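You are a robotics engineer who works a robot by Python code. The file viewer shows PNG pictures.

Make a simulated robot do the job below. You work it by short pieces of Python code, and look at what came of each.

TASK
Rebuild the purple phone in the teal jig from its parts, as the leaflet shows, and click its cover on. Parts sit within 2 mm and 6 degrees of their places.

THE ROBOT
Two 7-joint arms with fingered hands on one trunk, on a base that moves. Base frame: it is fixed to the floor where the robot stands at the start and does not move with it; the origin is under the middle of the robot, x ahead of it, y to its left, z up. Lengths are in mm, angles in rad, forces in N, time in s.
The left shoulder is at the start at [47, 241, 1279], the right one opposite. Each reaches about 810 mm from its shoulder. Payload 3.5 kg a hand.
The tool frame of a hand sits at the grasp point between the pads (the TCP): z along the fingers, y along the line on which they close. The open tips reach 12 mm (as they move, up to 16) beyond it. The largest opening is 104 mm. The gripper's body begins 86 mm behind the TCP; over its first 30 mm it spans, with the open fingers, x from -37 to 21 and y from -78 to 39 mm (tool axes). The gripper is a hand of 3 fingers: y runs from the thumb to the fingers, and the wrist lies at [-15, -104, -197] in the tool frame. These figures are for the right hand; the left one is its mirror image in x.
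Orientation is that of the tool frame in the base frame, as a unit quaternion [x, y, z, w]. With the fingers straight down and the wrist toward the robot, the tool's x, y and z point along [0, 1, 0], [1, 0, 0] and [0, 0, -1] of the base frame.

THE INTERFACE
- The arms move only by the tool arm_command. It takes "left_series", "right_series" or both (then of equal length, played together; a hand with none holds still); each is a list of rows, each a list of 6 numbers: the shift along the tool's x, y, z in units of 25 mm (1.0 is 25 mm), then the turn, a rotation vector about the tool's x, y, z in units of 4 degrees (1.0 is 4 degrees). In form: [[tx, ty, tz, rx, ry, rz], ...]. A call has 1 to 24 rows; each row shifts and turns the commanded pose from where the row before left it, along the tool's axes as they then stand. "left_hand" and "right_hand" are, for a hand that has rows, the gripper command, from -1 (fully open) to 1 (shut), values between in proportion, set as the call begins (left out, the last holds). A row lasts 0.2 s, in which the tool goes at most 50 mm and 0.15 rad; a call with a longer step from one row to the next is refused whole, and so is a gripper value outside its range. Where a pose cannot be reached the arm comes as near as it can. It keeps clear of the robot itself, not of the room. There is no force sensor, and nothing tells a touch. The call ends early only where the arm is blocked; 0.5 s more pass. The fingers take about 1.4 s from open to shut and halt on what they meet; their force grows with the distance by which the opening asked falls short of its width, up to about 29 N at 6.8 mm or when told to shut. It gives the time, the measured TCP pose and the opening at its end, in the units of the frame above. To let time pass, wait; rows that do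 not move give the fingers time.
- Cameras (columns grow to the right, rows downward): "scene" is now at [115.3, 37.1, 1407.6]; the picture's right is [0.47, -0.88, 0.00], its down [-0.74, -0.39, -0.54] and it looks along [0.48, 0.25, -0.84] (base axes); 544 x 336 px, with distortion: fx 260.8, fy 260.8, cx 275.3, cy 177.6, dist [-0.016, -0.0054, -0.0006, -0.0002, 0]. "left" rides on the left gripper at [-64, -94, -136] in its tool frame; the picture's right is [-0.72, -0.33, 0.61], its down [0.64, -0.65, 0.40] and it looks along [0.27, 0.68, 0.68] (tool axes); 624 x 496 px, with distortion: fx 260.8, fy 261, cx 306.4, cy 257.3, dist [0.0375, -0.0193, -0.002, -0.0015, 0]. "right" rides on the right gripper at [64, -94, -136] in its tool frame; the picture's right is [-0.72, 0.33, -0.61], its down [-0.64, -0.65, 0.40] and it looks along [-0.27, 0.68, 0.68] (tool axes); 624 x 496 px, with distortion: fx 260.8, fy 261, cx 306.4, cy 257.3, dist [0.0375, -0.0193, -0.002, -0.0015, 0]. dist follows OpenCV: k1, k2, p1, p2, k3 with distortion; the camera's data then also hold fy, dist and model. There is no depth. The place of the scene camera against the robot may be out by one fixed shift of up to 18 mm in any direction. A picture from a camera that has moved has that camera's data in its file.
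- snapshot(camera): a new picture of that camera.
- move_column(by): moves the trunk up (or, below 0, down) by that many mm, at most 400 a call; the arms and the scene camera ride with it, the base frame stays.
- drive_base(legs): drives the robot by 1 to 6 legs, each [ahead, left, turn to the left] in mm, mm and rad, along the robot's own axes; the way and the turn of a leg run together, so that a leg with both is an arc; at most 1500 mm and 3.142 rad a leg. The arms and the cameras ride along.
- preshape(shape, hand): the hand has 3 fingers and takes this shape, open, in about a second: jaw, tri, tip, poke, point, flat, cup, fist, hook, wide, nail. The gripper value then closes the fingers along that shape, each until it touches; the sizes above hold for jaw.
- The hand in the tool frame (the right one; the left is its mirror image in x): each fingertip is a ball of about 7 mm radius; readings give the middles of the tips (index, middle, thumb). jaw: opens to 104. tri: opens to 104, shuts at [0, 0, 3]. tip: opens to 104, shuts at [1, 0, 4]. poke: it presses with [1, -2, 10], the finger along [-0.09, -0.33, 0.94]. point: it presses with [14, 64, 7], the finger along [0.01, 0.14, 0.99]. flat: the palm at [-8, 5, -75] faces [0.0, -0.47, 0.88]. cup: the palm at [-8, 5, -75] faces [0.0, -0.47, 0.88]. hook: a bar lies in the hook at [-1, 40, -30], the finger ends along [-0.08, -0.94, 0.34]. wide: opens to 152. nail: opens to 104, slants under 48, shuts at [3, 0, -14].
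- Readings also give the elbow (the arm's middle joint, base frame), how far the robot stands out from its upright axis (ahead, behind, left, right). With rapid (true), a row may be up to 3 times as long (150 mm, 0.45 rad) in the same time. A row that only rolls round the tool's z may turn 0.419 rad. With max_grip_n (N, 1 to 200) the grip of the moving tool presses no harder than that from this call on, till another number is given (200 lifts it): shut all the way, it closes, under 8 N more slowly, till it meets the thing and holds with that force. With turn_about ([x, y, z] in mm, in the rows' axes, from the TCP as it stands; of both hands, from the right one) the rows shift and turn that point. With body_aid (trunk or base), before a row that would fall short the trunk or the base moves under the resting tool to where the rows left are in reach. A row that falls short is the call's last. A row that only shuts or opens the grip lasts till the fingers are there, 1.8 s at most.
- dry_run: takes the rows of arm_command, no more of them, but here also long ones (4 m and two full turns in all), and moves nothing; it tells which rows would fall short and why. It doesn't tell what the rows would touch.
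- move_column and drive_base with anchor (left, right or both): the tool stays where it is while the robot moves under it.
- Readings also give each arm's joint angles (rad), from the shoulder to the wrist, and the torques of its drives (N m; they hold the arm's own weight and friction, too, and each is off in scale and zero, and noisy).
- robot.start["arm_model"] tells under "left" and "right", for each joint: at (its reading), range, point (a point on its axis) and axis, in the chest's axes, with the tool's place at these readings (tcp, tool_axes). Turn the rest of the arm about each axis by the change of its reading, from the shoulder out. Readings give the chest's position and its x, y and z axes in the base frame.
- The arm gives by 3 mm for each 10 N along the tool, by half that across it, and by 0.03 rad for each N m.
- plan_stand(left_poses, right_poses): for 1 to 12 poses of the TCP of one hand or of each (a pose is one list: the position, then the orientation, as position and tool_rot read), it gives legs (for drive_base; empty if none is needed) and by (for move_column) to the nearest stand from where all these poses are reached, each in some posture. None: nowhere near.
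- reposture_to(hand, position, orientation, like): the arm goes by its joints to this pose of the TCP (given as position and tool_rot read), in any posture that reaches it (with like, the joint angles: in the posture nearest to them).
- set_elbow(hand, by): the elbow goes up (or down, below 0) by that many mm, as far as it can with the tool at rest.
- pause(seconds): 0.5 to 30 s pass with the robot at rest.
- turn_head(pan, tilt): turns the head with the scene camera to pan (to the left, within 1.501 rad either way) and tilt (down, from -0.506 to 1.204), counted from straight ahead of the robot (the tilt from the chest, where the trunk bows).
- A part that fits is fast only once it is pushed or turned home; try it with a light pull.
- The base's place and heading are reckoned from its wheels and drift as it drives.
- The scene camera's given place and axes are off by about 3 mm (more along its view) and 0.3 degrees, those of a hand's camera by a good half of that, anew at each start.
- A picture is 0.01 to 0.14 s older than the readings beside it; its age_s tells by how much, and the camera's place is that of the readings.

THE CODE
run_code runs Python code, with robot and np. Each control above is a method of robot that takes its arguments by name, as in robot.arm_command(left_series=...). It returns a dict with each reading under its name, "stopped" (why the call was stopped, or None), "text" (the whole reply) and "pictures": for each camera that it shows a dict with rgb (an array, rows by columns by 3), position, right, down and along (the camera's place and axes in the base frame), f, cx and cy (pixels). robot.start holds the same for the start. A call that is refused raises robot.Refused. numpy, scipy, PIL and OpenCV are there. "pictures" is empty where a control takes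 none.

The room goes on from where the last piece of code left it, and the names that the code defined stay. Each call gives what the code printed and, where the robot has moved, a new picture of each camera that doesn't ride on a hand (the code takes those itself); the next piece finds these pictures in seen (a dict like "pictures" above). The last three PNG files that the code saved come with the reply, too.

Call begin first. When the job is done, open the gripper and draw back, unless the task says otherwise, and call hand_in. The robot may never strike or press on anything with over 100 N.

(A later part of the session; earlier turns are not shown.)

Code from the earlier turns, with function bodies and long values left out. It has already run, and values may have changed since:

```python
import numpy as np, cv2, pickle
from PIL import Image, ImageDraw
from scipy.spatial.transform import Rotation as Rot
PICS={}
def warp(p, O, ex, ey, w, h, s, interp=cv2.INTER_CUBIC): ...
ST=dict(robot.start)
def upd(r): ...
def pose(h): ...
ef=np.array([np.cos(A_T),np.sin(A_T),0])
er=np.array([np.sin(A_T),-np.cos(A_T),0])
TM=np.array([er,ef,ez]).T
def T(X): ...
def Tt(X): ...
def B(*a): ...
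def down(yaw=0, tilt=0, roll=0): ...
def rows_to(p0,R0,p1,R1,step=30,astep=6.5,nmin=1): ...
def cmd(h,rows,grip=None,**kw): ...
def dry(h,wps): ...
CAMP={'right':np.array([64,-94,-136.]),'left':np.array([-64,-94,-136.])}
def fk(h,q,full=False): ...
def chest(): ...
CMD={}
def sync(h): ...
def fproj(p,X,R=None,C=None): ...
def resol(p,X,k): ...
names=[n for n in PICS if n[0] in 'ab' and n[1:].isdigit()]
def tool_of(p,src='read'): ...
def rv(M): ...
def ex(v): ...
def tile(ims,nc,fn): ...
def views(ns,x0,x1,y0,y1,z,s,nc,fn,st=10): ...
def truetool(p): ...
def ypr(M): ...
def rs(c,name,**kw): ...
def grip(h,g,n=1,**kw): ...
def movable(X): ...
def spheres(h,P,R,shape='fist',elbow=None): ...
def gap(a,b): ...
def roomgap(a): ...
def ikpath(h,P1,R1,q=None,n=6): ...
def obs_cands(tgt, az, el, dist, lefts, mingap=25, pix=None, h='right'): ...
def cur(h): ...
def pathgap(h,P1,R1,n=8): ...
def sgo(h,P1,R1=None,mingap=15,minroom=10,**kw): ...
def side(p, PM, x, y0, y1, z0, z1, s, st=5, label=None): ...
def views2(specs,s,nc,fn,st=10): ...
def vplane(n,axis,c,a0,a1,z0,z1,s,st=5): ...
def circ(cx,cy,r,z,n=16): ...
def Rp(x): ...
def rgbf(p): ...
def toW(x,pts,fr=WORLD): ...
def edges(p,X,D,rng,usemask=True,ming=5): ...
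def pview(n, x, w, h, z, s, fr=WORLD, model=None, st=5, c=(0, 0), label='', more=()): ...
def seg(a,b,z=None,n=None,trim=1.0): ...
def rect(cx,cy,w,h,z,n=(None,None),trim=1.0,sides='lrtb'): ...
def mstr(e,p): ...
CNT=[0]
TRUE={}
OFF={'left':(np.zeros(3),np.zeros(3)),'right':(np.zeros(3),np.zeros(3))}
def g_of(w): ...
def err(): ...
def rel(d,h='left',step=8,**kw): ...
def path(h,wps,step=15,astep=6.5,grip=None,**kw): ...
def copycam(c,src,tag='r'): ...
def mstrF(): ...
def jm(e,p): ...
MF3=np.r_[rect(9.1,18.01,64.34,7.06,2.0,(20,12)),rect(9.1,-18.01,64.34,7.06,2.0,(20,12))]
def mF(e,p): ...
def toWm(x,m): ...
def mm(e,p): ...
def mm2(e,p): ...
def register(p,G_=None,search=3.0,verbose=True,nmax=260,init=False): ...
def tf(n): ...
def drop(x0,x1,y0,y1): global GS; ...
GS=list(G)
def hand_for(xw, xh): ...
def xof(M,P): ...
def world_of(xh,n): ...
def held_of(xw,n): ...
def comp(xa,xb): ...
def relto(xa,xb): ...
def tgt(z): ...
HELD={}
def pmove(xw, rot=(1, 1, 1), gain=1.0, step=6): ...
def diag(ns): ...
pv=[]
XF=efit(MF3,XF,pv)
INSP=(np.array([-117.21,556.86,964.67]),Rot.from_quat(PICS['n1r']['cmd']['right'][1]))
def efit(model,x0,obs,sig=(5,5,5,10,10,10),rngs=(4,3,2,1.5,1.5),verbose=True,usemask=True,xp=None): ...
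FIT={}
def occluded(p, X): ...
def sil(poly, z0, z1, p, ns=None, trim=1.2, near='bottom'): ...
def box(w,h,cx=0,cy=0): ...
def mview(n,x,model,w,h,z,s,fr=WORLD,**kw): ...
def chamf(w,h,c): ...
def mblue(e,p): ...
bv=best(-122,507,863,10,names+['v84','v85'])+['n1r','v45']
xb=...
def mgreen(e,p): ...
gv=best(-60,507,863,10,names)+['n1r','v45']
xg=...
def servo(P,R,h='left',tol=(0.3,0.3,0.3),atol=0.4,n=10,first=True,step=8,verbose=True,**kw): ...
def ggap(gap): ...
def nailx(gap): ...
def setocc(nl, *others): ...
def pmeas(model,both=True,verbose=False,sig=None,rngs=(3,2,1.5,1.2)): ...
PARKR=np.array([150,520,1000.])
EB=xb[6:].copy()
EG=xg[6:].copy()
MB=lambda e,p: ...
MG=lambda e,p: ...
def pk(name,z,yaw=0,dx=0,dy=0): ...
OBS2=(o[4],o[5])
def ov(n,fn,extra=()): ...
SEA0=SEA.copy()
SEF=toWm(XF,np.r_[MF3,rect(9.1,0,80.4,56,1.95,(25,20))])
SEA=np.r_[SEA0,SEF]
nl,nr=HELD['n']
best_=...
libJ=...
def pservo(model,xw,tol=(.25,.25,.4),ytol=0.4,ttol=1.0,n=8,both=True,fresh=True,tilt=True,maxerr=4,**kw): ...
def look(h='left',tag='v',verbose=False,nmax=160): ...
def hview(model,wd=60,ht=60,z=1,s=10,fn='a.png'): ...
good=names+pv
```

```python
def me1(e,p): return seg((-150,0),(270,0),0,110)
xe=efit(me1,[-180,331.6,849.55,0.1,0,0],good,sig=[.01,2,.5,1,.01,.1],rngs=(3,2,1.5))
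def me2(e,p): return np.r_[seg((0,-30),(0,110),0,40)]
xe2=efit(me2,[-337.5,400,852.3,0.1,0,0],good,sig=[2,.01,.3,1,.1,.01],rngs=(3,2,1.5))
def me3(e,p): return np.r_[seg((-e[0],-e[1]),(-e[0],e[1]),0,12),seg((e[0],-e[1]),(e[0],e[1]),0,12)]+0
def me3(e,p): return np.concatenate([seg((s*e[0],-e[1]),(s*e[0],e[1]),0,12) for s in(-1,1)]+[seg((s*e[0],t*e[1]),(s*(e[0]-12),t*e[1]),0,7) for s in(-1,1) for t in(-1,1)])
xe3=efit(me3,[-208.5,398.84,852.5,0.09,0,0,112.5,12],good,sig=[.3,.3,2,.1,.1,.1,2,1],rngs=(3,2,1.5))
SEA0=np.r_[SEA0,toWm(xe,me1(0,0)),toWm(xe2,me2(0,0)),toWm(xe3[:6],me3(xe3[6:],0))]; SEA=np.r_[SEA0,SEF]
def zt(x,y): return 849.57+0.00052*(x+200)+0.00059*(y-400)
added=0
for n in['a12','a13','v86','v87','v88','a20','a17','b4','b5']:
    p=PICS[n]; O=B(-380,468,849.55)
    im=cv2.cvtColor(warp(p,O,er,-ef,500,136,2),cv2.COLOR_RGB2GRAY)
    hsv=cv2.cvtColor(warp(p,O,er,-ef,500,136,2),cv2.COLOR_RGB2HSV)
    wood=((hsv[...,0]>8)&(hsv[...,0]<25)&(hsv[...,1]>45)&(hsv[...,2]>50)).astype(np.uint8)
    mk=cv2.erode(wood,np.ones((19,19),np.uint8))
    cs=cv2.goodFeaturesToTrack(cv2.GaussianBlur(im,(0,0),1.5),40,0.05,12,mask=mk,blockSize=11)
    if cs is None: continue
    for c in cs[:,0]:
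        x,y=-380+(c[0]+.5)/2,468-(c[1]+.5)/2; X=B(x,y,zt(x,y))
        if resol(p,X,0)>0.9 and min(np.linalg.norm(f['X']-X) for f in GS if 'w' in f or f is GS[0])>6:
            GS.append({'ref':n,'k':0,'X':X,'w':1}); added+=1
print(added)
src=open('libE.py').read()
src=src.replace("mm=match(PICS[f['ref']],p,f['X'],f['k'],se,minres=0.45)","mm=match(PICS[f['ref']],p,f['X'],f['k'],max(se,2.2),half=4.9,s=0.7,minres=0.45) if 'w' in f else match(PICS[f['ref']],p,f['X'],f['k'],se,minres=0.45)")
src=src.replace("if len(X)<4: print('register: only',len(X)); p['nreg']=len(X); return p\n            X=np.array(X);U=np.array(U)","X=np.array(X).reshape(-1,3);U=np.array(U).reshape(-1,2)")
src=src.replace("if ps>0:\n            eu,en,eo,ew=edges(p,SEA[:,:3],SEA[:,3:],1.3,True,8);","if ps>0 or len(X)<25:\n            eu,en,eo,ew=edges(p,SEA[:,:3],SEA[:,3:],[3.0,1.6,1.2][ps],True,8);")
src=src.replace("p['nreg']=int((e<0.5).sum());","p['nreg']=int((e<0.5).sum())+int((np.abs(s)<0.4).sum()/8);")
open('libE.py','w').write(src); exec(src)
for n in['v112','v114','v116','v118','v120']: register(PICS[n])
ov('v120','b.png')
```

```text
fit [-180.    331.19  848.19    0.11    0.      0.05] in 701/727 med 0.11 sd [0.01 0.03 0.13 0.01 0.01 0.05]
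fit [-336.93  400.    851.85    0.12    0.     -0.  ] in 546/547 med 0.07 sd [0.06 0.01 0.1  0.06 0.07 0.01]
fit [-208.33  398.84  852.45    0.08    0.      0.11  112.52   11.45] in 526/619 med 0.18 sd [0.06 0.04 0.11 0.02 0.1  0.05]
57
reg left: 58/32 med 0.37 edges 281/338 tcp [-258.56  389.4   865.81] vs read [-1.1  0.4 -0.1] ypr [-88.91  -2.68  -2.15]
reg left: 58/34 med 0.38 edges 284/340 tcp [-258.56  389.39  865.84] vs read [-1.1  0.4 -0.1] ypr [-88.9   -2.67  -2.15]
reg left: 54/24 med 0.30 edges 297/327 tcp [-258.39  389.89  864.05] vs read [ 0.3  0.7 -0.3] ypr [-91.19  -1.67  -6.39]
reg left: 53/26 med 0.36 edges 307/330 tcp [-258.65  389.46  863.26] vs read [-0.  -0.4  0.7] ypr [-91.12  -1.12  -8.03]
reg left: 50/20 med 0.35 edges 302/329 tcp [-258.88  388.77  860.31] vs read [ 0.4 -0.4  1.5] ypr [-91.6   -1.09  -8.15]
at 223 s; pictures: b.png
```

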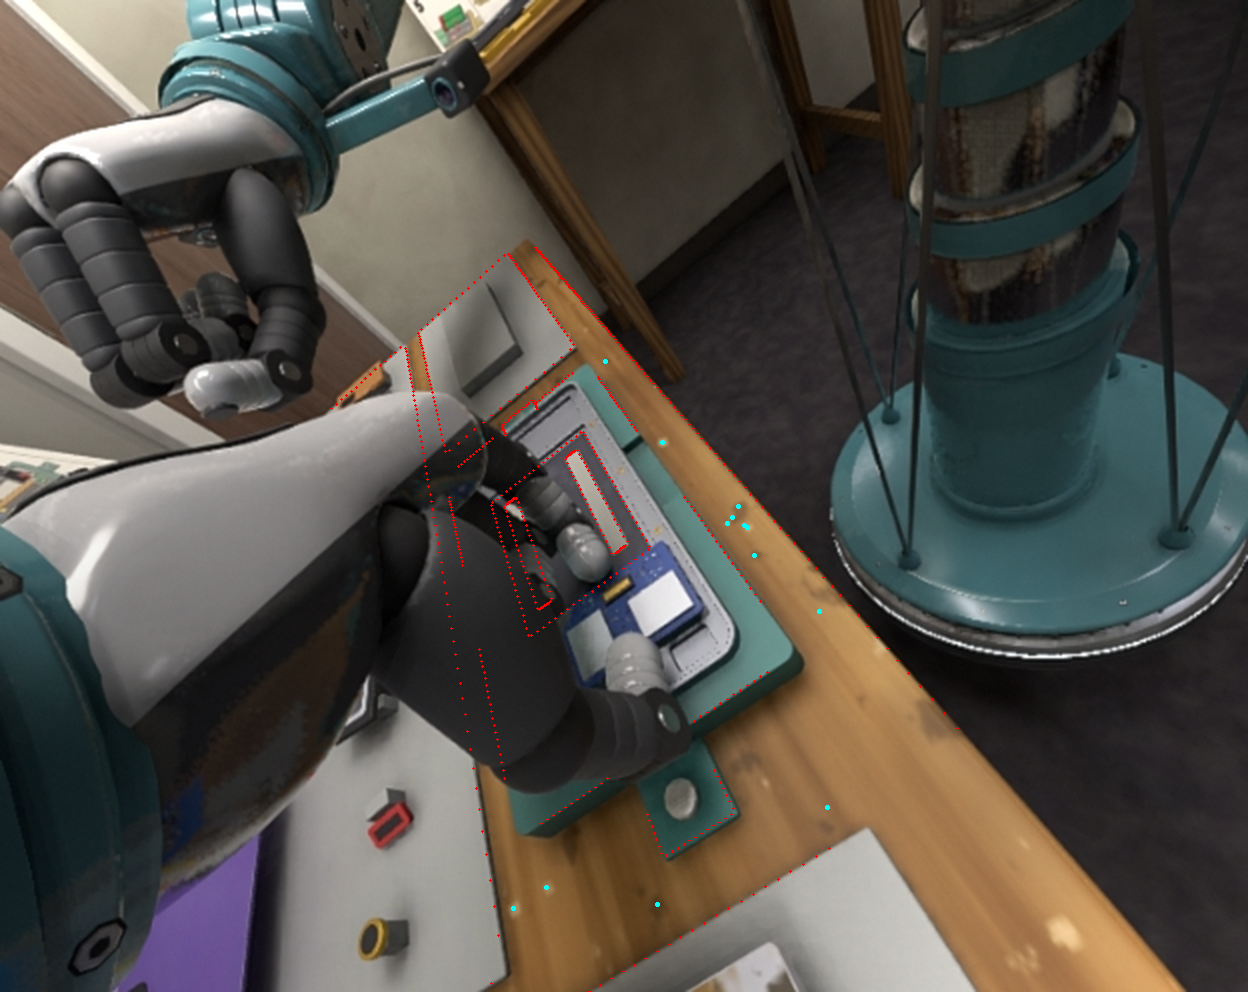

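```python
w=pservo(MB,pk('blue',6.3),tol=(.25,.25,.5),ytol=0.4,ttol=1.2,n=8)
hview(MB); print(OFF['left'][0])
```

```text
v122 err [-0.35 -0.38  1.78] rot [ 0.34  0.26 -0.17] held [ 1.96 -0.9   5.49 91.56  8.49  1.12] q 195/251
v124 err [0.27 0.02 0.21] rot [ 0.6  -0.44 -0.1 ] held [ 1.83 -0.67  5.25 91.6   8.66  0.4 ] q 195/244
v126 err [0.62 0.58 0.39] rot [ 1.09  0.17 -3.11] held [ 1.21 -0.41  5.55 88.62  9.1   1.45] q 178/248
v128 err [0.04 0.1  0.3 ] rot [ 1.22  0.29 -0.86] held [ 1.2  -0.43  5.61 88.39  9.2   1.61] q 188/253
v130 err [0.2  0.36 0.18] rot [ 0.11 -0.17 -0.28] held [ 1.26 -0.46  5.69 88.39  9.21  1.42] q 181/255
v132 err [0.22 0.22 0.16] rot [ 0.05 -0.57  0.07] held [ 1.4  -0.57  5.63 88.72  9.14  0.98] q 195/254
[-3.48  0.94  0.61]
at 225 s; pictures: scene, a.png
```

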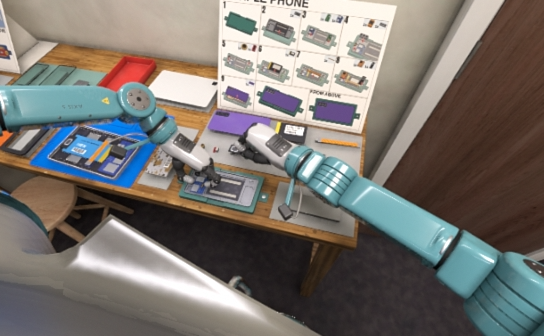

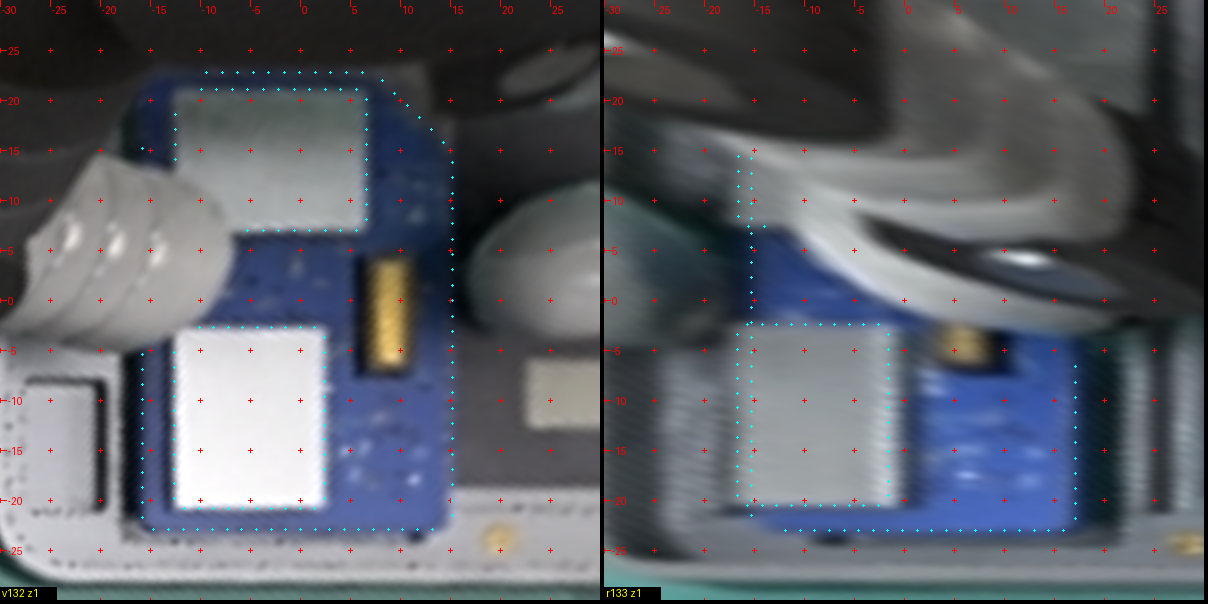

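```python
rel((-0.1,-0.1,-1.0),step=1)
w=pmeas(MB); print(relto(pk('blue',0),w),HELD['x'],OFF['left'][0],FIT['q'])
w=pservo(MB,pk('blue',5.3),tol=(.3,.3,.7),ytol=0.5,tilt=False,n=4,fresh=False)
print(OFF['left'][0]); hview(MB)
```

```text
[ 0.59 -0.61  6.   -0.01  0.   -0.09] [ 1.42 -0.6   5.66 88.68  9.1   1.43] [-2.99  0.23  1.11] (np.int64(185), 255)
v134 err [ 0.59 -0.61  0.7 ] rot [ 0.   -0.09 -0.01] held [ 1.42 -0.6   5.66 88.68  9.1   1.43] q 185/255
v136 err [ 0.53 -0.66  0.71] rot [ 0.1  -0.24  0.11] held [ 1.38 -0.61  5.7  88.81  9.21  1.21] q 183/254
v138 err [ 0.12 -0.04  0.53] rot [0.26 0.38 0.73] held [ 1.55 -0.36  5.58 89.45  9.31  1.66] q 175/258
v140 err [ 0.16 -0.01  0.36] rot [0.1  0.81 0.89] held [ 1.72 -0.41  5.72 89.94  9.13  1.92] q 177/259
v142 err [0.11 0.01 0.25] rot [0.12 1.15 0.83] held [ 1.83 -0.31  5.68 90.32  9.    1.89] q 188/260
[-2.97  0.48  1.96]
at 227 s; pictures: scene, a.png
```

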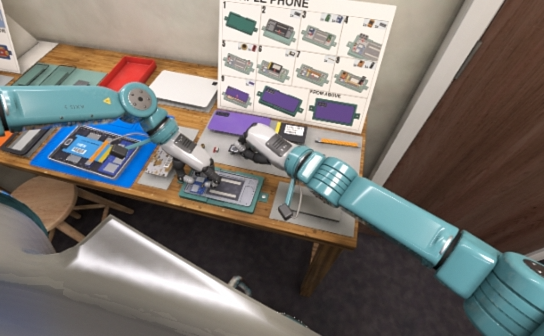

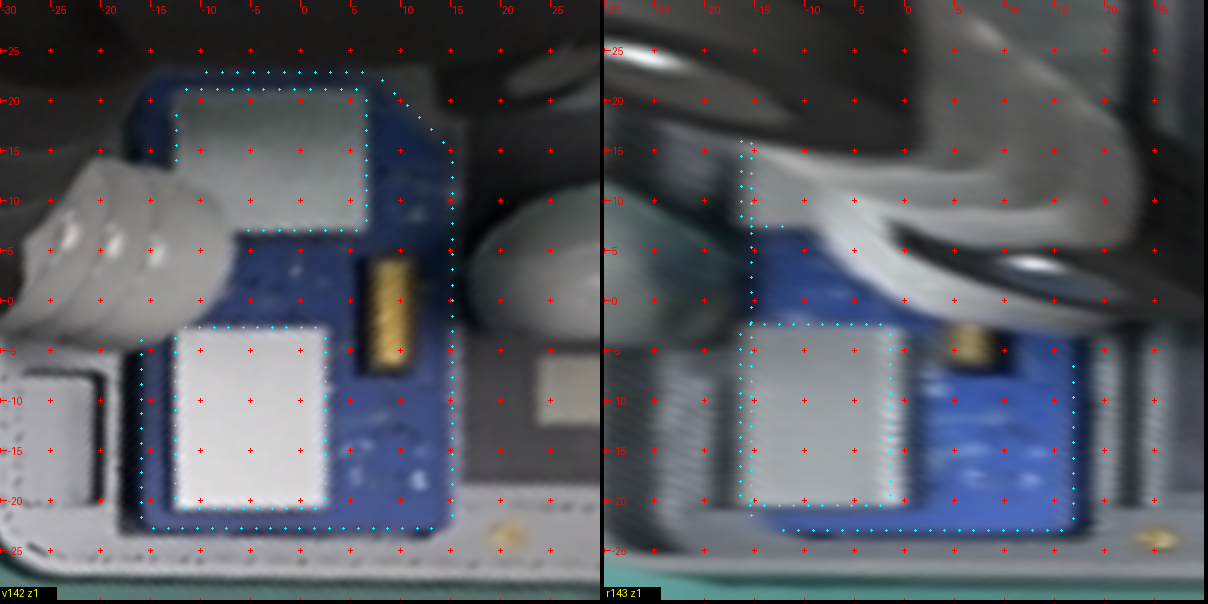

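```python
rel((0,0,1.3),step=1)
w=pservo(MB,pk('blue',6.1),tol=(.25,.25,.45),ytol=0.5,tilt=False,n=6)
print(OFF['left'][0])
e=relto(pk('blue',0),w)
if np.abs(e[:2]).max()<0.27 and abs(e[3])<0.55:
    grip('left',ggap(35),4); print(ST['left_grip_width'])
    nl=look(); nr=look('right',tag='r'); setocc(nl,nr)
    x=efit(MB,pk('blue',4),[nl,nr],usemask=False,sig=[2,2,2,4,4,4],rngs=(3,2,1.5,1.2)); print(relto(pk('blue',0),x))
    tile([mview(n,x,MB,60,60,1,10) for n in(nl,nr)],2,'a.png')
```

```text
v144 err [-0.24  1.01 -0.3 ] rot [0.37 1.1  0.55] held [ 1.67 -0.31  5.49 90.15  9.24  1.82] q 181/258
v146 err [-0.03  0.67 -0.15] rot [-0.02  0.16  0.15] held [ 1.7  -0.31  5.53 90.23  9.18  1.46] q 172/255
v148 err [ 0.05  0.28 -0.16] rot [0.27 0.28 0.16] held [ 1.72 -0.32  5.55 90.29  9.45  1.53] q 181/254
v150 err [ 0.32 -0.32 -0.26] rot [0.26 0.44 0.08] held [ 1.72 -0.3   5.56 90.27  9.44  1.56] q 181/256
v152 err [ 0.28 -0.37 -0.3 ] rot [ 0.18  0.6  -0.04] held [ 1.69 -0.27  5.51 90.15  9.36  1.72] q 179/254
v154 err [-0.62 -0.17 -0.04] rot [0.2  0.33 0.26] held [ 1.78 -0.3   5.51 90.44  9.48  1.43] q 182/252
v156 err [-0.73 -0.01 -0.08] rot [0.17 0.35 0.51] held [ 1.85 -0.3   5.52 90.64  9.36  1.47] q 197/252
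[-3.92  1.13  0.55]
at 230 s; pictures: scene
```

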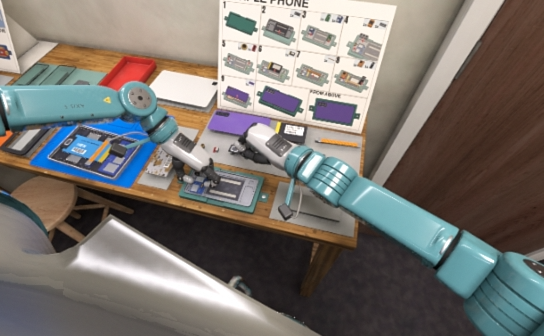

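```python
def release(model,xw,gap,zguess,wd=60,ht=60,z=1,s=10,n=4):
    grip('left',ggap(gap),n); print('w',ST['left_grip_width'])
    nl=look(); nr=look('right',tag='r'); setocc(nl,nr); HELD['n']=(nl,nr)
    x0=xw.copy(); x0[2]=zguess
    x=efit(model,x0,[nl,nr],usemask=False,sig=[2,2,2,4,4,4],rngs=(3,2,1.5,1.2)); print('rel',relto(xw,x))
    tile([mview(n,x,model,wd,ht,z,s) for n in(nl,nr)],2,'a.png'); return x
w=pservo(MB,pk('blue',6.0),tol=(.25,.25,.45),ytol=0.5,tilt=False,n=14,fresh=False)
e=relto(pk('blue',0),w)
if np.abs(e[:2]).max()<0.27 and abs(e[3])<0.55:
    x=release(MB,pk('blue',0),35,pk('blue',4)[2])
```

```text
v156 err [-0.73 -0.01  0.02] rot [0.17 0.35 0.51] held [ 1.85 -0.3   5.52 90.64  9.36  1.47] q 197/252
v158 err [-0.08 -0.4  -0.24] rot [0.19 0.79 0.04] held [ 1.83 -0.3   5.46 90.62  9.35  1.69] q 180/252
v160 err [-0.06 -0.45 -0.27] rot [ 0.25  0.8  -0.03] held [ 1.8  -0.33  5.46 90.6   9.4   1.68] q 181/252
v162 err [ 0.57  0.37 -0.19] rot [0.25 0.31 0.12] held [ 1.89 -0.34  5.54 90.72  9.51  1.26] q 184/248
v164 err [-0.03  0.46  0.05] rot [0.39 0.1  0.2 ] held [ 1.86 -0.29  5.45 90.76  9.63  1.14] q 177/252
v166 err [-0.14  0.44  0.05] rot [0.37 0.04 0.21] held [ 1.86 -0.29  5.44 90.77  9.61  1.07] q 174/251
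v168 err [-0.02 -0.48  0.08] rot [0.39 0.05 0.07] held [ 1.91 -0.34  5.53 90.65  9.67  1.11] q 181/252
v170 err [ 0.02 -0.58  0.05] rot [0.28 0.03 0.09] held [ 1.88 -0.33  5.51 90.66  9.57  1.11] q 178/251
v172 err [0.69 0.49 0.05] rot [0.5  0.31 0.17] held [ 1.86 -0.34  5.44 90.76  9.75  1.36] q 189/253
v174 err [ 0.39 -0.1  -0.12] rot [ 0.62  0.2  -0.06] held [ 1.83 -0.29  5.46 90.51  9.85  1.3 ] q 186/252
v176 err [-0.62 -0.59  0.02] rot [ 0.52  0.08 -0.1 ] held [ 1.72 -0.29  5.41 90.5   9.74  1.07] q 183/254
v178 err [-1.    0.15  0.13] rot [0.67 0.23 0.12] held [ 1.81 -0.31  5.41 90.69  9.88  1.24] q 202/249
v180 err [ 0.05  0.66 -0.18] rot [0.46 0.21 0.16] held [ 1.84 -0.34  5.46 90.73  9.66  1.27] q 175/251
v182 err [ 0.27 -0.26 -0.04] rot [0.45 0.23 0.05] held [ 1.84 -0.34  5.49 90.65  9.66  1.24] q 180/250
v184 err [ 0.31 -0.36 -0.02] rot [0.54 0.17 0.13] held [ 1.86 -0.31  5.46 90.71  9.75  1.21] q 178/250
at 236 s; pictures: scene
```

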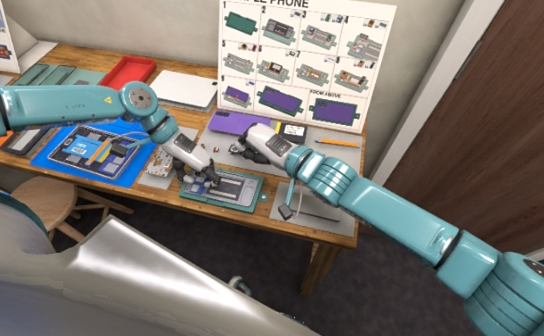

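```python
ns=[f'v{i}' for i in range(144,185,2)]
prev=None
for n in ns:
    p=PICS[n]; P,M=truetool(p); Pc,Mc=tool_of(p,'cmd'); q=np.array(p['st']['left_joint angles'])
    if prev is not None: print(n,'cmd',Tt(Pc-prev[0]),np.round(np.degrees(rv(Mc@prev[3].T))[2],2),'true',Tt(P-prev[1]),'dq',np.round((q-prev[2])*1000).astype(int),'off',Tt(P-Pc),p['st']['clock'],p['st']['chest position'],p['st']['robot x, y, heading'])
    prev=(Pc,P,q,Mc)
c,C=chest(); p,M,pts,axs=fk('left',ST['left_joint angles'],True)
print((np.cross(axs,p-pts)@C.T@TM)/1000)
```

```text
v146 cmd [ 0.15 -0.61  0.18] -0.44 true [ 0.27 -0.35  0.1 ] dq [  0  -5   4 -12  14  14 -18] off [-3.21  1.61  1.04] 228.3 [28.0, 0.2, 1276.3] [-0.8, -0.9, -0.003]
v148 cmd [ 0.02 -0.4   0.09] 0.0 true [ 0.09 -0.37 -0.03] dq [0 0 0 1 0 0 0] off [-3.14  1.64  0.92] 228.6 [28.0, 0.2, 1276.3] [-0.8, -0.9, -0.003]
v150 cmd [-0.03 -0.17  0.09] 0.0 true [ 0.24 -0.61 -0.11] dq [ 0  1 -2  4 -6 -2  4] off [-2.87  1.2   0.71] 229.1 [28.0, 0.2, 1276.3] [-0.8, -0.9, -0.003]
v152 cmd [-0.19  0.19  0.16] 0.0 true [-0.07 -0.08  0.02] dq [0 0 0 2 0 0 2] off [-2.74  0.93  0.57] 229.4 [28.1, 0.2, 1276.3] [-0.8, -0.9, -0.003]
v154 cmd [-0.17  0.22  0.18] 0.0 true [-0.88  0.29  0.24] dq [ 0  0  0 -6  4  4 -6] off [-3.45  1.    0.63] 229.8 [28.0, 0.2, 1276.3] [-0.8, -0.9, -0.003]
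v156 cmd [0.37 0.1  0.03] 0.0 true [-0.1   0.24 -0.06] dq [-2  0  2  0  2 -2  0] off [-3.92  1.13  0.55] 230.1 [28.0, 0.1, 1276.3] [-0.8, -0.9, -0.003]
v158 cmd [ 0.44  0.   -0.01] -0.41 true [ 0.63 -0.4  -0.2 ] dq [  4  -1  -2   4 -11   4   4] off [-3.72  0.73  0.36] 230.5 [28.0, 0.2, 1276.3] [-0.8, -0.9, -0.003]
v160 cmd [0.05 0.24 0.15] 0.0 true [ 0.04 -0.08 -0.02] dq [0 0 0 0 0 0 0] off [-3.73  0.41  0.19] 230.8 [28.0, 0.2, 1276.3] [-0.8, -0.9, -0.003]
v162 cmd [0.03 0.27 0.16] 0.0 true [ 0.65  0.89 -0.01] dq [ 3 -6  0 -4  0  5  0] off [-3.12  1.02  0.01] 231.2 [28.1, 0.3, 1276.3] [-0.8, -0.9, -0.003]
v164 cmd [-0.34 -0.22  0.12] 0.0 true [-0.64  0.08  0.34] dq [-2  4  0 -1  5 -2 -5] off [-3.41  1.32  0.24] 231.7 [28.1, 0.2, 1276.3] [-0.8, -0.9, -0.003]
v166 cmd [ 0.02 -0.28 -0.03] 0.0 true [-0.11 -0.02  0.01] dq [0 0 0 0 0 2 0] off [-3.54  1.58  0.28] 232.0 [28.1, 0.2, 1276.3] [-0.8, -0.9, -0.003]
v168 cmd [ 0.08 -0.27 -0.03] 0.0 true [ 0.18 -0.89 -0.07] dq [-1  2  0  3  0 -4  1] off [-3.45  0.95  0.24] 232.4 [28.1, 0.3, 1276.3] [-0.8, -0.9, -0.003]
v170 cmd [ 0.01  0.29 -0.05] 0.0 true [ 0.04 -0.12 -0.  ] dq [0 0 0 2 0 0 0] off [-3.42  0.54  0.28] 232.7 [28.1, 0.3, 1276.3] [-0.8, -0.9, -0.003]
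v172 cmd [-0.01  0.35 -0.03] 0.0 true [0.67 1.07 0.07] dq [ 3 -4  0 -5 -3  4  2] off [-2.74  1.26  0.38] 233.1 [28.1, 0.3, 1276.3] [-0.8, -0.9, -0.003]
v174 cmd [-0.41 -0.3  -0.03] 0.0 true [-0.34 -0.62 -0.18] dq [-3  2  0  3  2 -4 -3] off [-2.67  0.93  0.23] 233.6 [28.1, 0.1, 1276.3] [-0.8, -0.9, -0.003]
v176 cmd [-0.24  0.06  0.07] 0.0 true [-1.03 -0.59  0.2 ] dq [0 3 0 0 1 0 0] off [-3.46  0.29  0.36] 234.1 [28.0, 0.3, 1276.3] [-0.8, -0.9, -0.003]
v178 cmd [ 0.37  0.35 -0.01] 0.0 true [-0.36  0.83  0.11] dq [ 1 -1  2 -3  0  4  0] off [-4.19  0.77  0.47] 234.6 [28.0, 0.3, 1276.3] [-0.8, -0.9, -0.003]
v180 cmd [ 0.6  -0.09 -0.08] 0.0 true [ 1.08  0.52 -0.37] dq [ 0 -4 -2 -2 -1  0  1] off [-3.71  1.38  0.18] 235.1 [28.0, 0.2, 1276.3] [-0.8, -0.9, -0.003]
v182 cmd [-0.03 -0.4   0.11] 0.0 true [ 0.22 -0.93  0.12] dq [ 0  2  0  5 -2 -4  2] off [-3.46  0.85  0.19] 235.5 [28.1, 0.3, 1276.3] [-0.8, -0.9, -0.003]
v184 cmd [-0.16  0.16  0.02] 0.0 true [ 0.01 -0.07  0.04] dq [-1  0  0  0  2  0 -2] off [-3.28  0.63  0.21] 235.8 [28.1, 0.3, 1276.3] [-0.8, -0.9, -0.003]
[[ 0.1   0.41  0.27]
 [-0.48  0.08  0.1 ]
 [ 0.06  0.37  0.25]
 [ 0.32 -0.17  0.13]
 [ 0.16 -0.05  0.1 ]
 [-0.06 -0.21  0.02]
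 [ 0.01 -0.03  0.01]]
at 236 s; pictures: none, as the robot has not moved
```

```python
libK=r'''
def go(h,p1,R1=None,step=30,astep=6.5,grip=None,quiet=False,nmin=1,settle=4,**kw):
    p0,R0=CMD[h]; p1=B(p1)
    if R1 is None: R1=R0
    r=cmd(h,rows_to(p0,R0,p1,R1,step,astep,nmin)+[[0.]*6]*settle,grip,**kw)
    CMD[h]=(p1,R1)
    p,R=pose(h)
    if 'short' in r['text'] or r.get('stopped'): print('!!',r['text'][:400]); 
    if not quiet: print(h,'at',T(p),'err',T(p-p1),'rot err',np.round(np.degrees((R*R1.inv()).as_rotvec())@TM,2),'w',ST[h+'_grip_width'])
    return r
def release(model,xw,gap,zguess,wd=60,ht=60,z=1,s=10,n=4):
    grip('left',ggap(gap),n); print('w',ST['left_grip_width'])
    nl=look(); nr=look('right',tag='r'); setocc(nl,nr); HELD['n']=(nl,nr)
    x0=xw.copy(); x0[2]=zguess
    x=efit(model,x0,[nl,nr],usemask=False,sig=[2,2,2,4,4,4],rngs=(3,2,1.5,1.2)); print('rel',relto(xw,x))
    tile([mview(n,x,model,wd,ht,z,s) for n in(nl,nr)],2,'a.png'); return x
'''
open('libK.py','w').write(libK); exec(libK)
grip('left',None,4)
w=pservo(MB,pk('blue',6.0),tol=(.2,.2,.45),ytol=0.4,tilt=False,n=10)
e=relto(pk('blue',0),w)
if np.abs(e[:2]).max()<0.25 and abs(e[3])<0.5:
    x=release(MB,pk('blue',0),35,pk('blue',4)[2])
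```

```text
v186 err [ 0.31 -0.35 -0.01] rot [0.54 0.13 0.15] held [ 1.86 -0.32  5.48 90.73  9.75  1.17] q 184/250
v188 err [ 0.31 -0.34 -0.01] rot [0.56 0.15 0.13] held [ 1.85 -0.31  5.47 90.71  9.77  1.19] q 178/250
v190 err [ 0.31 -0.34 -0.01] rot [0.53 0.14 0.13] held [ 1.84 -0.3   5.45 90.71  9.75  1.18] q 181/250
v192 err [-0.27 -0.08  0.1 ] rot [0.67 0.01 0.19] held [ 1.85 -0.33  5.43 90.75  9.87  1.05] q 187/250
v194 err [-0.23 -0.14  0.07] rot [0.57 0.03 0.06] held [ 1.87 -0.32  5.42 90.63  9.78  1.09] q 179/250
v196 err [-0.23 -0.13  0.1 ] rot [0.65 0.07 0.06] held [ 1.87 -0.31  5.41 90.63  9.86  1.13] q 179/250
v198 err [-0.23 -0.14  0.09] rot [0.66 0.06 0.11] held [ 1.86 -0.32  5.42 90.68  9.87  1.12] q 178/250
v200 err [-0.23 -0.14  0.09] rot [0.62 0.04 0.09] held [ 1.87 -0.32  5.42 90.65  9.84  1.1 ] q 176/250
v202 err [-0.23 -0.13  0.08] rot [0.63 0.05 0.1 ] held [ 1.86 -0.32  5.42 90.67  9.85  1.1 ] q 179/250
v204 err [0.49 1.12 0.07] rot [0.61 0.19 0.25] held [ 1.86 -0.38  5.43 90.83  9.81  1.24] q 188/252
v206 err [-0.23 -0.13  0.12] rot [0.67 0.   0.11] held [ 1.85 -0.31  5.38 90.67  9.88  1.05] q 178/250
w 31.0
fit [-260.16  387.52  861.81   -0.15    1.94   -0.82] in 159/261 med 0.37 sd [0.13 0.07 0.13 0.38 0.43 0.47]
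rel [-0.61 -0.5   3.89 -0.27  1.94 -0.82]
at 249 s; pictures: scene, a.png
```

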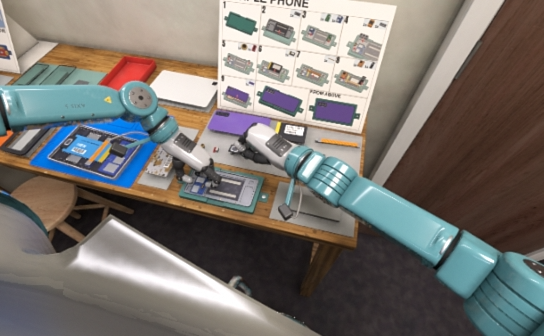

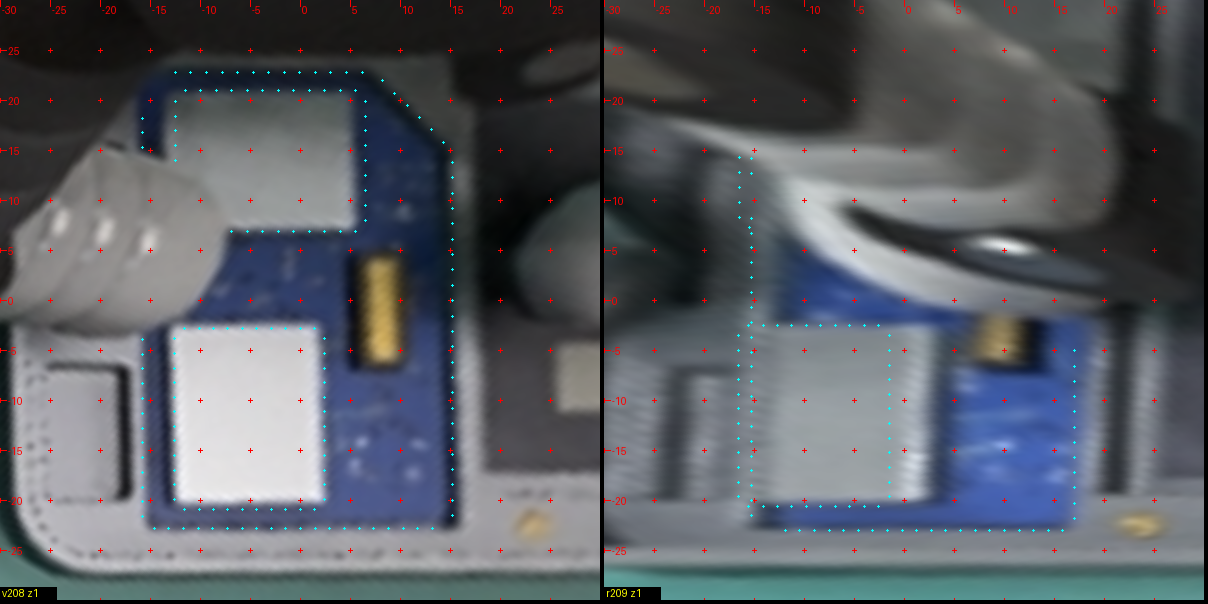

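```python
def mfit(model,x0,obs,zs,sig=[1.5,1.5,1.5,3,3,3],**kw):
    b=None
    for z in zs:
        x=x0.copy(); x[2]+=z
        x=efit(model,x,obs,sig=sig,rngs=(2.5,2,1.5,1.2),verbose=False,**kw); q=FIT['q']
        if b is None or q[0]>b[0][0]: b=(q,x)
    print('in %d/%d'%b[0]); FIT['q']=b[0]; return b[1]
rel((0,0,6),step=3); rel((0,30,35),step=10)
nl=look(); nr=look('right',tag='r'); setocc(nl,nr)
x=mfit(MB,pk('blue',0),[nl,nr],(2,3,4),usemask=False); print(relto(pk('blue',0),x))
tile([mview(n,x,MB,60,60,1,10) for n in(nl,nr)],2,'a.png')
x_=efit(MF3,XF,[nl,nr],usemask=False); print(relto(XF,x_))
```

```text
in 269/360
[-0.16  0.13  2.97  0.14 -0.03 -2.41]
fit [-208.58  398.57  857.83    0.16   -0.06    0.06] in 256/256 med 0.06 sd [0.09 0.06 0.08 0.12 0.17 0.12]
[-0.15  0.05 -0.09  0.04 -0.06  0.06]
at 252 s; pictures: scene, a.png
```

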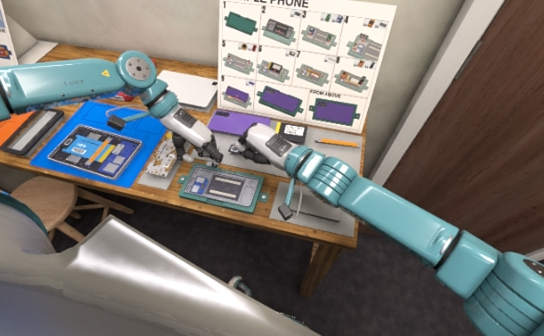

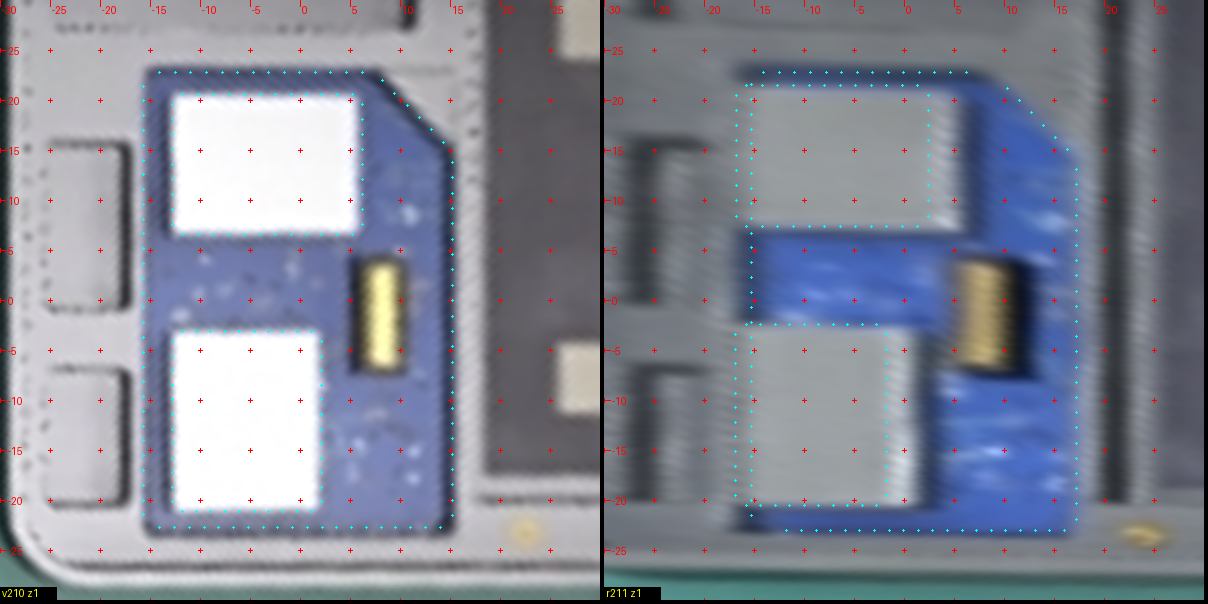

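```python
sgo('right',(0,500,990),OBS2[1]); sgo('right',PARKR+[50,0,0],INSP[1])
sgo('left',(-220,440,1000),down(-90))
P=B(-220,440,1000)
r=upd(robot.reposture_to(hand='left',position=[float(v) for v in P],orientation=[float(v) for v in down(-90).as_quat()],like=[0.351,1.025,-0.443,1.862,1.546,-1.201,-0.934]))
print(r['text'][:420]); CMD['left']=(P,down(-90))
def survey(c,specs=((0,-60,0),(-50,-10,-50),(50,0,0)),z=1030):
    ns=[]
    for dx,dy,yaw in specs:
        Rr=down(yaw); P=Tt(B(c[0]+dx,c[1]+dy,z)-Rr.apply(CAMP['left']))
        sgo('left',P,Rr,quiet=True,settle=0); n=look(); setocc(n); ns.append(n)
    return ns
grip('left',0.6,1)
ns=survey(pk('blue',0))
def mblue2(e,p):
    e=EB; return np.r_[sil(box(e[5],e[6],e[3],e[4]),1,2.45,p),sil(box(e[9],e[10],e[7],e[8]),1,2.45,p)]
x=mfit(mblue2,pk('blue',0),ns,(2,3,4),usemask=False); print(relto(pk('blue',0),x),FIT['sd'])
tile([mview(n,x,mblue2,44,56,1,10) for n in ns],3,'a.png')
```

```text
right at [  0.6 499.1 993.2] err [ 0.6 -0.9  3.2] rot err [ 0.16  0.25 -0.  ] w 0.0
right at [ 199.2  518.2 1002. ] err [-0.8 -1.8  2. ] rot err [ 0.27 -0.29  0.27] w 0.0
left at [-222.9  443.6 1002.2] err [-2.9  3.6  2.2] rot err [-0.2   0.25 -0.15] w 30.7
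clock: 262.4
left_position: [375.3, 317.5, 1000.8]
left_tool_rot: [0.993, 0.119, 0.0, 0.001]
left_grip_width: 30.7
left_shape: nail
left_fingertips: [[-3.0, 22.4, -12.8], [8.9, -4.0, -47.6], [-2.0, -23.1, -14.7]]
left_joint angles: [0.349, 1.227, -0.297, 1.948, 1.766, -1.269, -0.925]
left_joint torques: [7.62, 8.15, 6.5, 1.45, 0.54, 0.17, -0.07]
left_elbow: [104.3, 520.6, 1173.9]
right_position: [550.8, -70.7, 1002.4
in 215/312
[-0.17  0.31  1.86  0.36  0.15  0.99] [0.07 0.06 0.26 0.21 0.71 1.52]
at 271 s; pictures: scene, a.png
```

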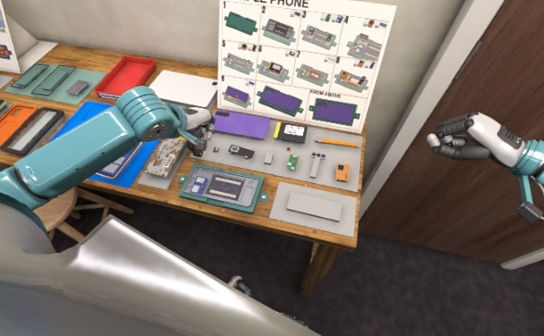

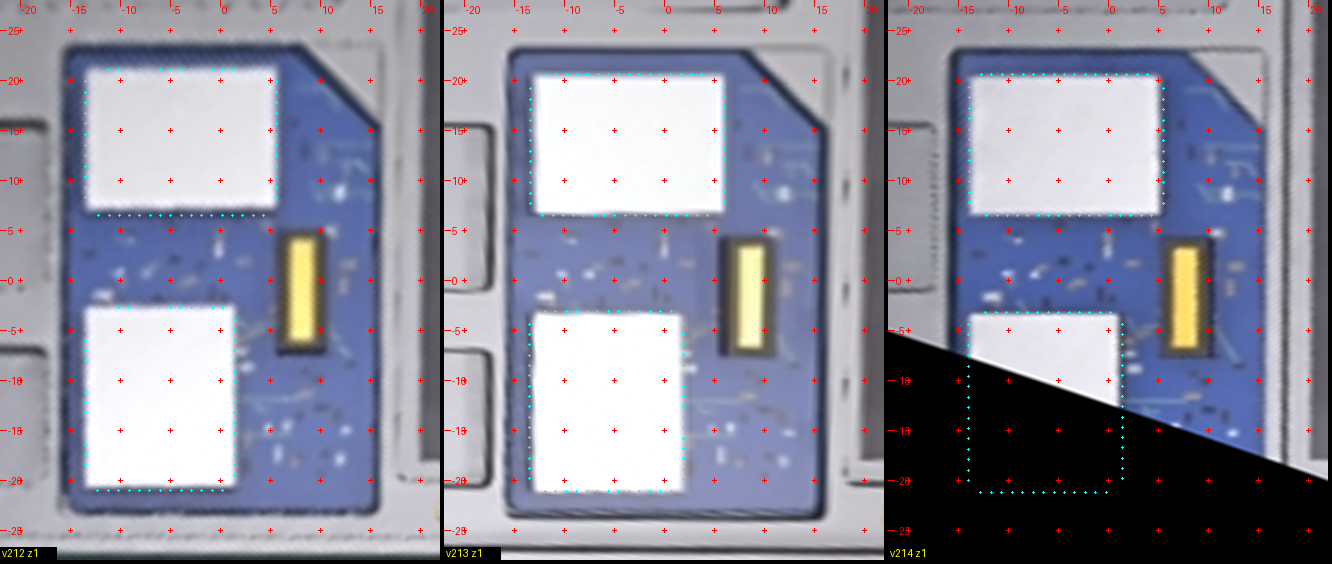

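```python
def mgold(e,p): return rect(e[0],e[1],e[2],e[3],e[4],(2,8),trim=0.6)
gb=efit(mgold,np.r_[xb[:6],8.2,-1.6,2.4,10.3,2.2],bv,sig=[.001]*6+[1]*5,rngs=(1.5,1.2,1.2))[6:]
gg=efit(mgold,np.r_[xg[:6],-5,-4.5,2.4,10.3,2.2],gv,sig=[.001]*6+[1]*5,rngs=(1.5,1.2,1.2))[6:]
def mblue2(e,p):
    e=EB; return np.r_[rect(e[3],e[4],e[5],e[6],e[11]),rect(e[7],e[8],e[9],e[10],e[11]),mgold(gb,p)]
def mgreen2(e,p):
    e=EG; return np.r_[rect(e[3],e[4],e[5],e[6],e[11]),rect(e[7],e[8],e[9],e[10],e[11]),rect(e[12],e[13],e[14],e[15],e[11]),mgold(gg,p)]
XB=mfit(mblue2,pk('blue',0),ns+['v210'],(2,3,4),usemask=False); print(relto(pk('blue',0),XB),FIT['sd'])
tile([mview(n,XB,mblue2,44,56,1,10) for n in ns],3,'a.png')
```

```text
fit [-122.64  507.22  861.99    3.29   -0.     -0.36    8.06   -1.72    2.37   10.02    2.44] in 233/240 med 0.11 sd [0. 0. 0. 0. 0. 0.]
fit [-60.52 506.58 862.08 178.2    0.25   0.03  -4.97  -4.56   2.31  10.01   2.33] in 210/220 med 0.10 sd [0. 0. 0. 0. 0. 0.]
in 494/508
[-0.12  0.28  2.06  0.33 -0.08  0.12] [0.04 0.04 0.1  0.15 0.44 0.59]
at 271 s; pictures: a.png
```

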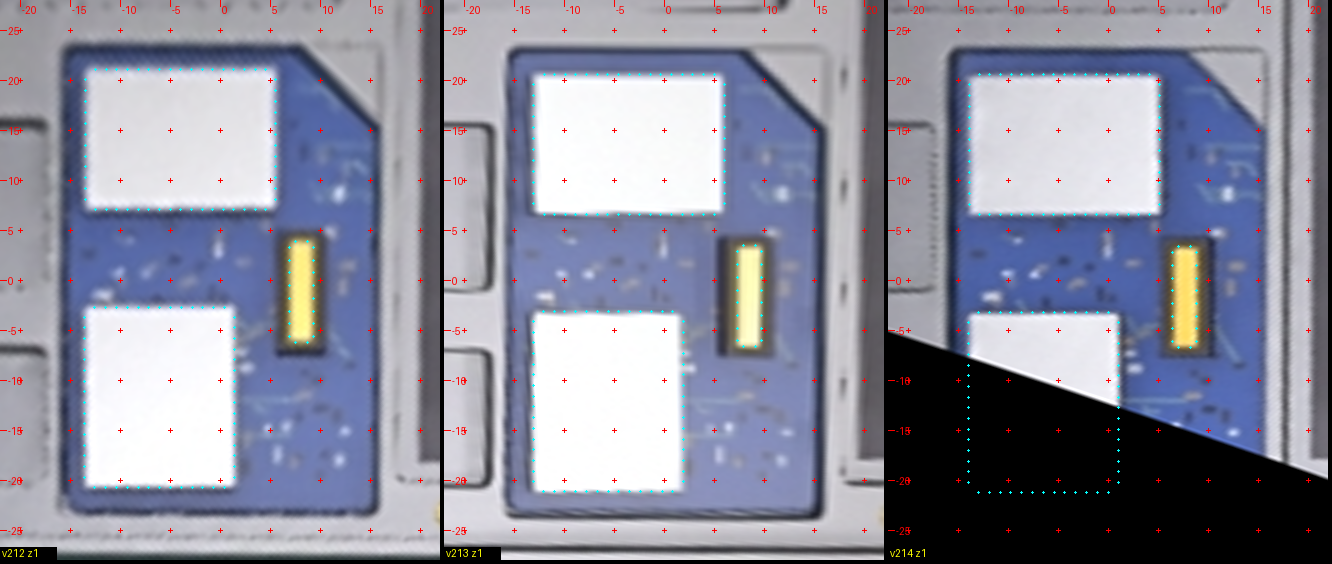

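```python
MB=lambda e,p:np.r_[mblue(EB,p),mgold(gb,p)]; MG=lambda e,p:np.r_[mgreen(EG,p),mgold(gg,p)]
xg0=xg[:6].copy(); xg0[4:]=0
def level(hx,t): return xof(Rot.from_euler('x',t,degrees=True).as_matrix()@Rp(hx),np.array(hx[:3],float))
hg=level([0.9+1.5,0.2,6.9,0,0,0],-0.4)
P,Rr=hand_for(xg0,hg); print(P,ypr(Rr.as_matrix()))
sgo('left',(-130,480,940),down(-90),grip=0.02)
sgo('left',P+[0,0,60],Rr); print(ST['left_joint angles'])
print(dry('left',[(B(P),Rr),(B(P+[0,0,60]),Rr),(B(-110,450,930),down(-90)),(B(-142,391,900),down(0)),(B(-142,391,860),down(0))]))
drop(-75,-45,480,535)
nm=servo(P+[0,0,12],Rr,tol=(.7,.7,.7),n=4)
print(ST['left_grip_width'],ST['left_fingertips']); ov(nm,'b.png')
```

```text
[-58.12 506.65 855.18] [178.2  -0.4  -0. ]
left at [-129.3  479.1  940.1] err [ 0.7 -0.9  0.1] rot err [ 0.23 -0.03 -0.26] w 50.9
left at [-57.4 505.4 914.9] err [ 0.7 -1.3 -0.3] rot err [-0.2  -0.18 -0.04] w 50.9
[1.223, 0.208, -1.173, 0.702, 1.487, -1.957, -2.44]
left hand would fall short: row 1 (row 1: the arm is stretched; short by 5.0 mm and 0.0 rad; another posture of the arm reaches the last pose; with body_aid the robot looks for a place from which the rows are in reach)
left fingertips at the last pose, as now bent (base frame): [[380.0, 239.0, 872.0], [342.0, 239.0, 907.0], [316.0, 223.0, 872.0]]
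v218 it 3 err [-0.29 -0.16 -0.1 ] [-0.06 -0.16 -0.05] n 70
50.9 [[-0.8, 32.7, -11.9], [9.0, -3.4, -46.9], [-1.0, -31.8, -12.8]]
at 284 s; pictures: scene, b.png
```

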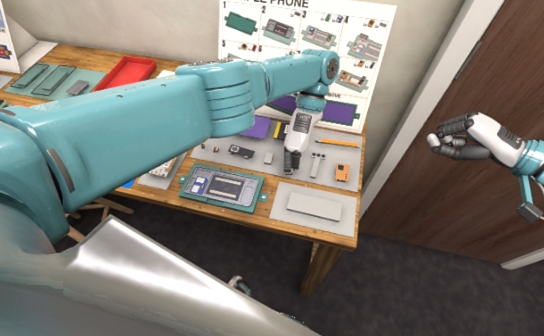

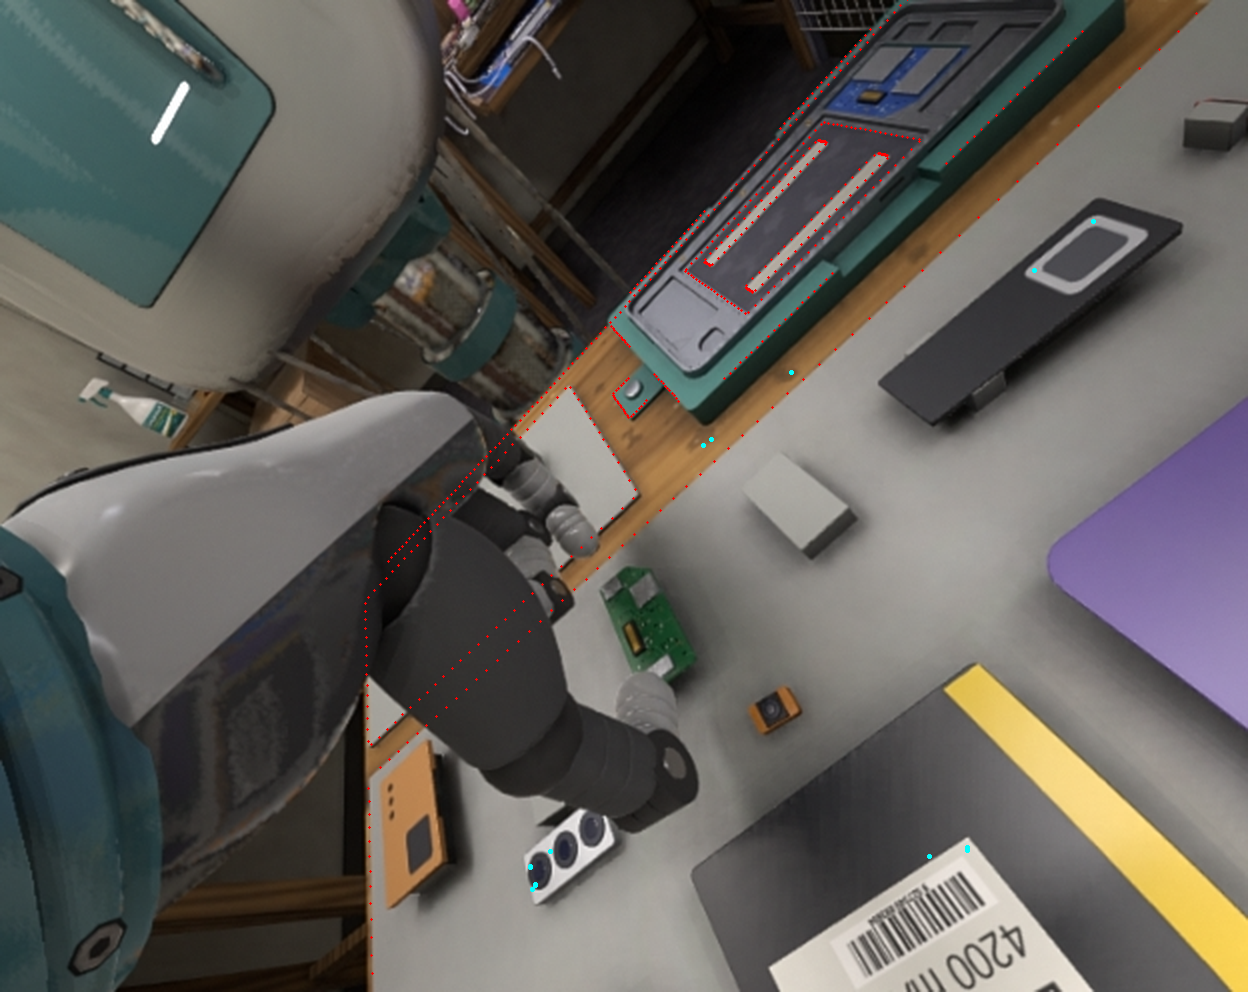

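```python
rel((0,0,35))
r=upd(robot.move_column(by=-40,anchor='left')); print(r['text'][:120], ST['chest position'],ST['left_joint angles'])
sync('left'); sync('right'); print(T(CMD['left'][0]),T(CMD['right'][0]))
nm=servo(P+[0,0,30],Rr,n=0,first=False)
print(dry('left',[(B(P),Rr),(B(P+[0,0,60]),Rr),(B(-110,450,920),down(-90)),(B(-142,391,890),down(0)),(B(-142,391,860),down(0))]))
```

```text
clock: 287.2
left_position: [478.8, 176.2, 903.0]
left_tool_rot: [0.776, -0.63, -0.002, 0.003]
left_grip_width: 50.9
lef [39.3, 0.1, 1236.7] [1.297, 0.302, -1.257, 0.892, 1.635, -1.958, -2.311]
[-57.8 506.9 903. ] [201.1 520.7 963.2]
v219 it 0 err [ 0.47  0.08 17.42] [ 0.2  -0.01 -0.04] n 90
every row is in reach
left fingertips at the last pose, as now bent (base frame): [[379.0, 238.0, 871.0], [341.0, 238.0, 906.0], [315.0, 222.0, 872.0]]
at 287 s; pictures: scene
```

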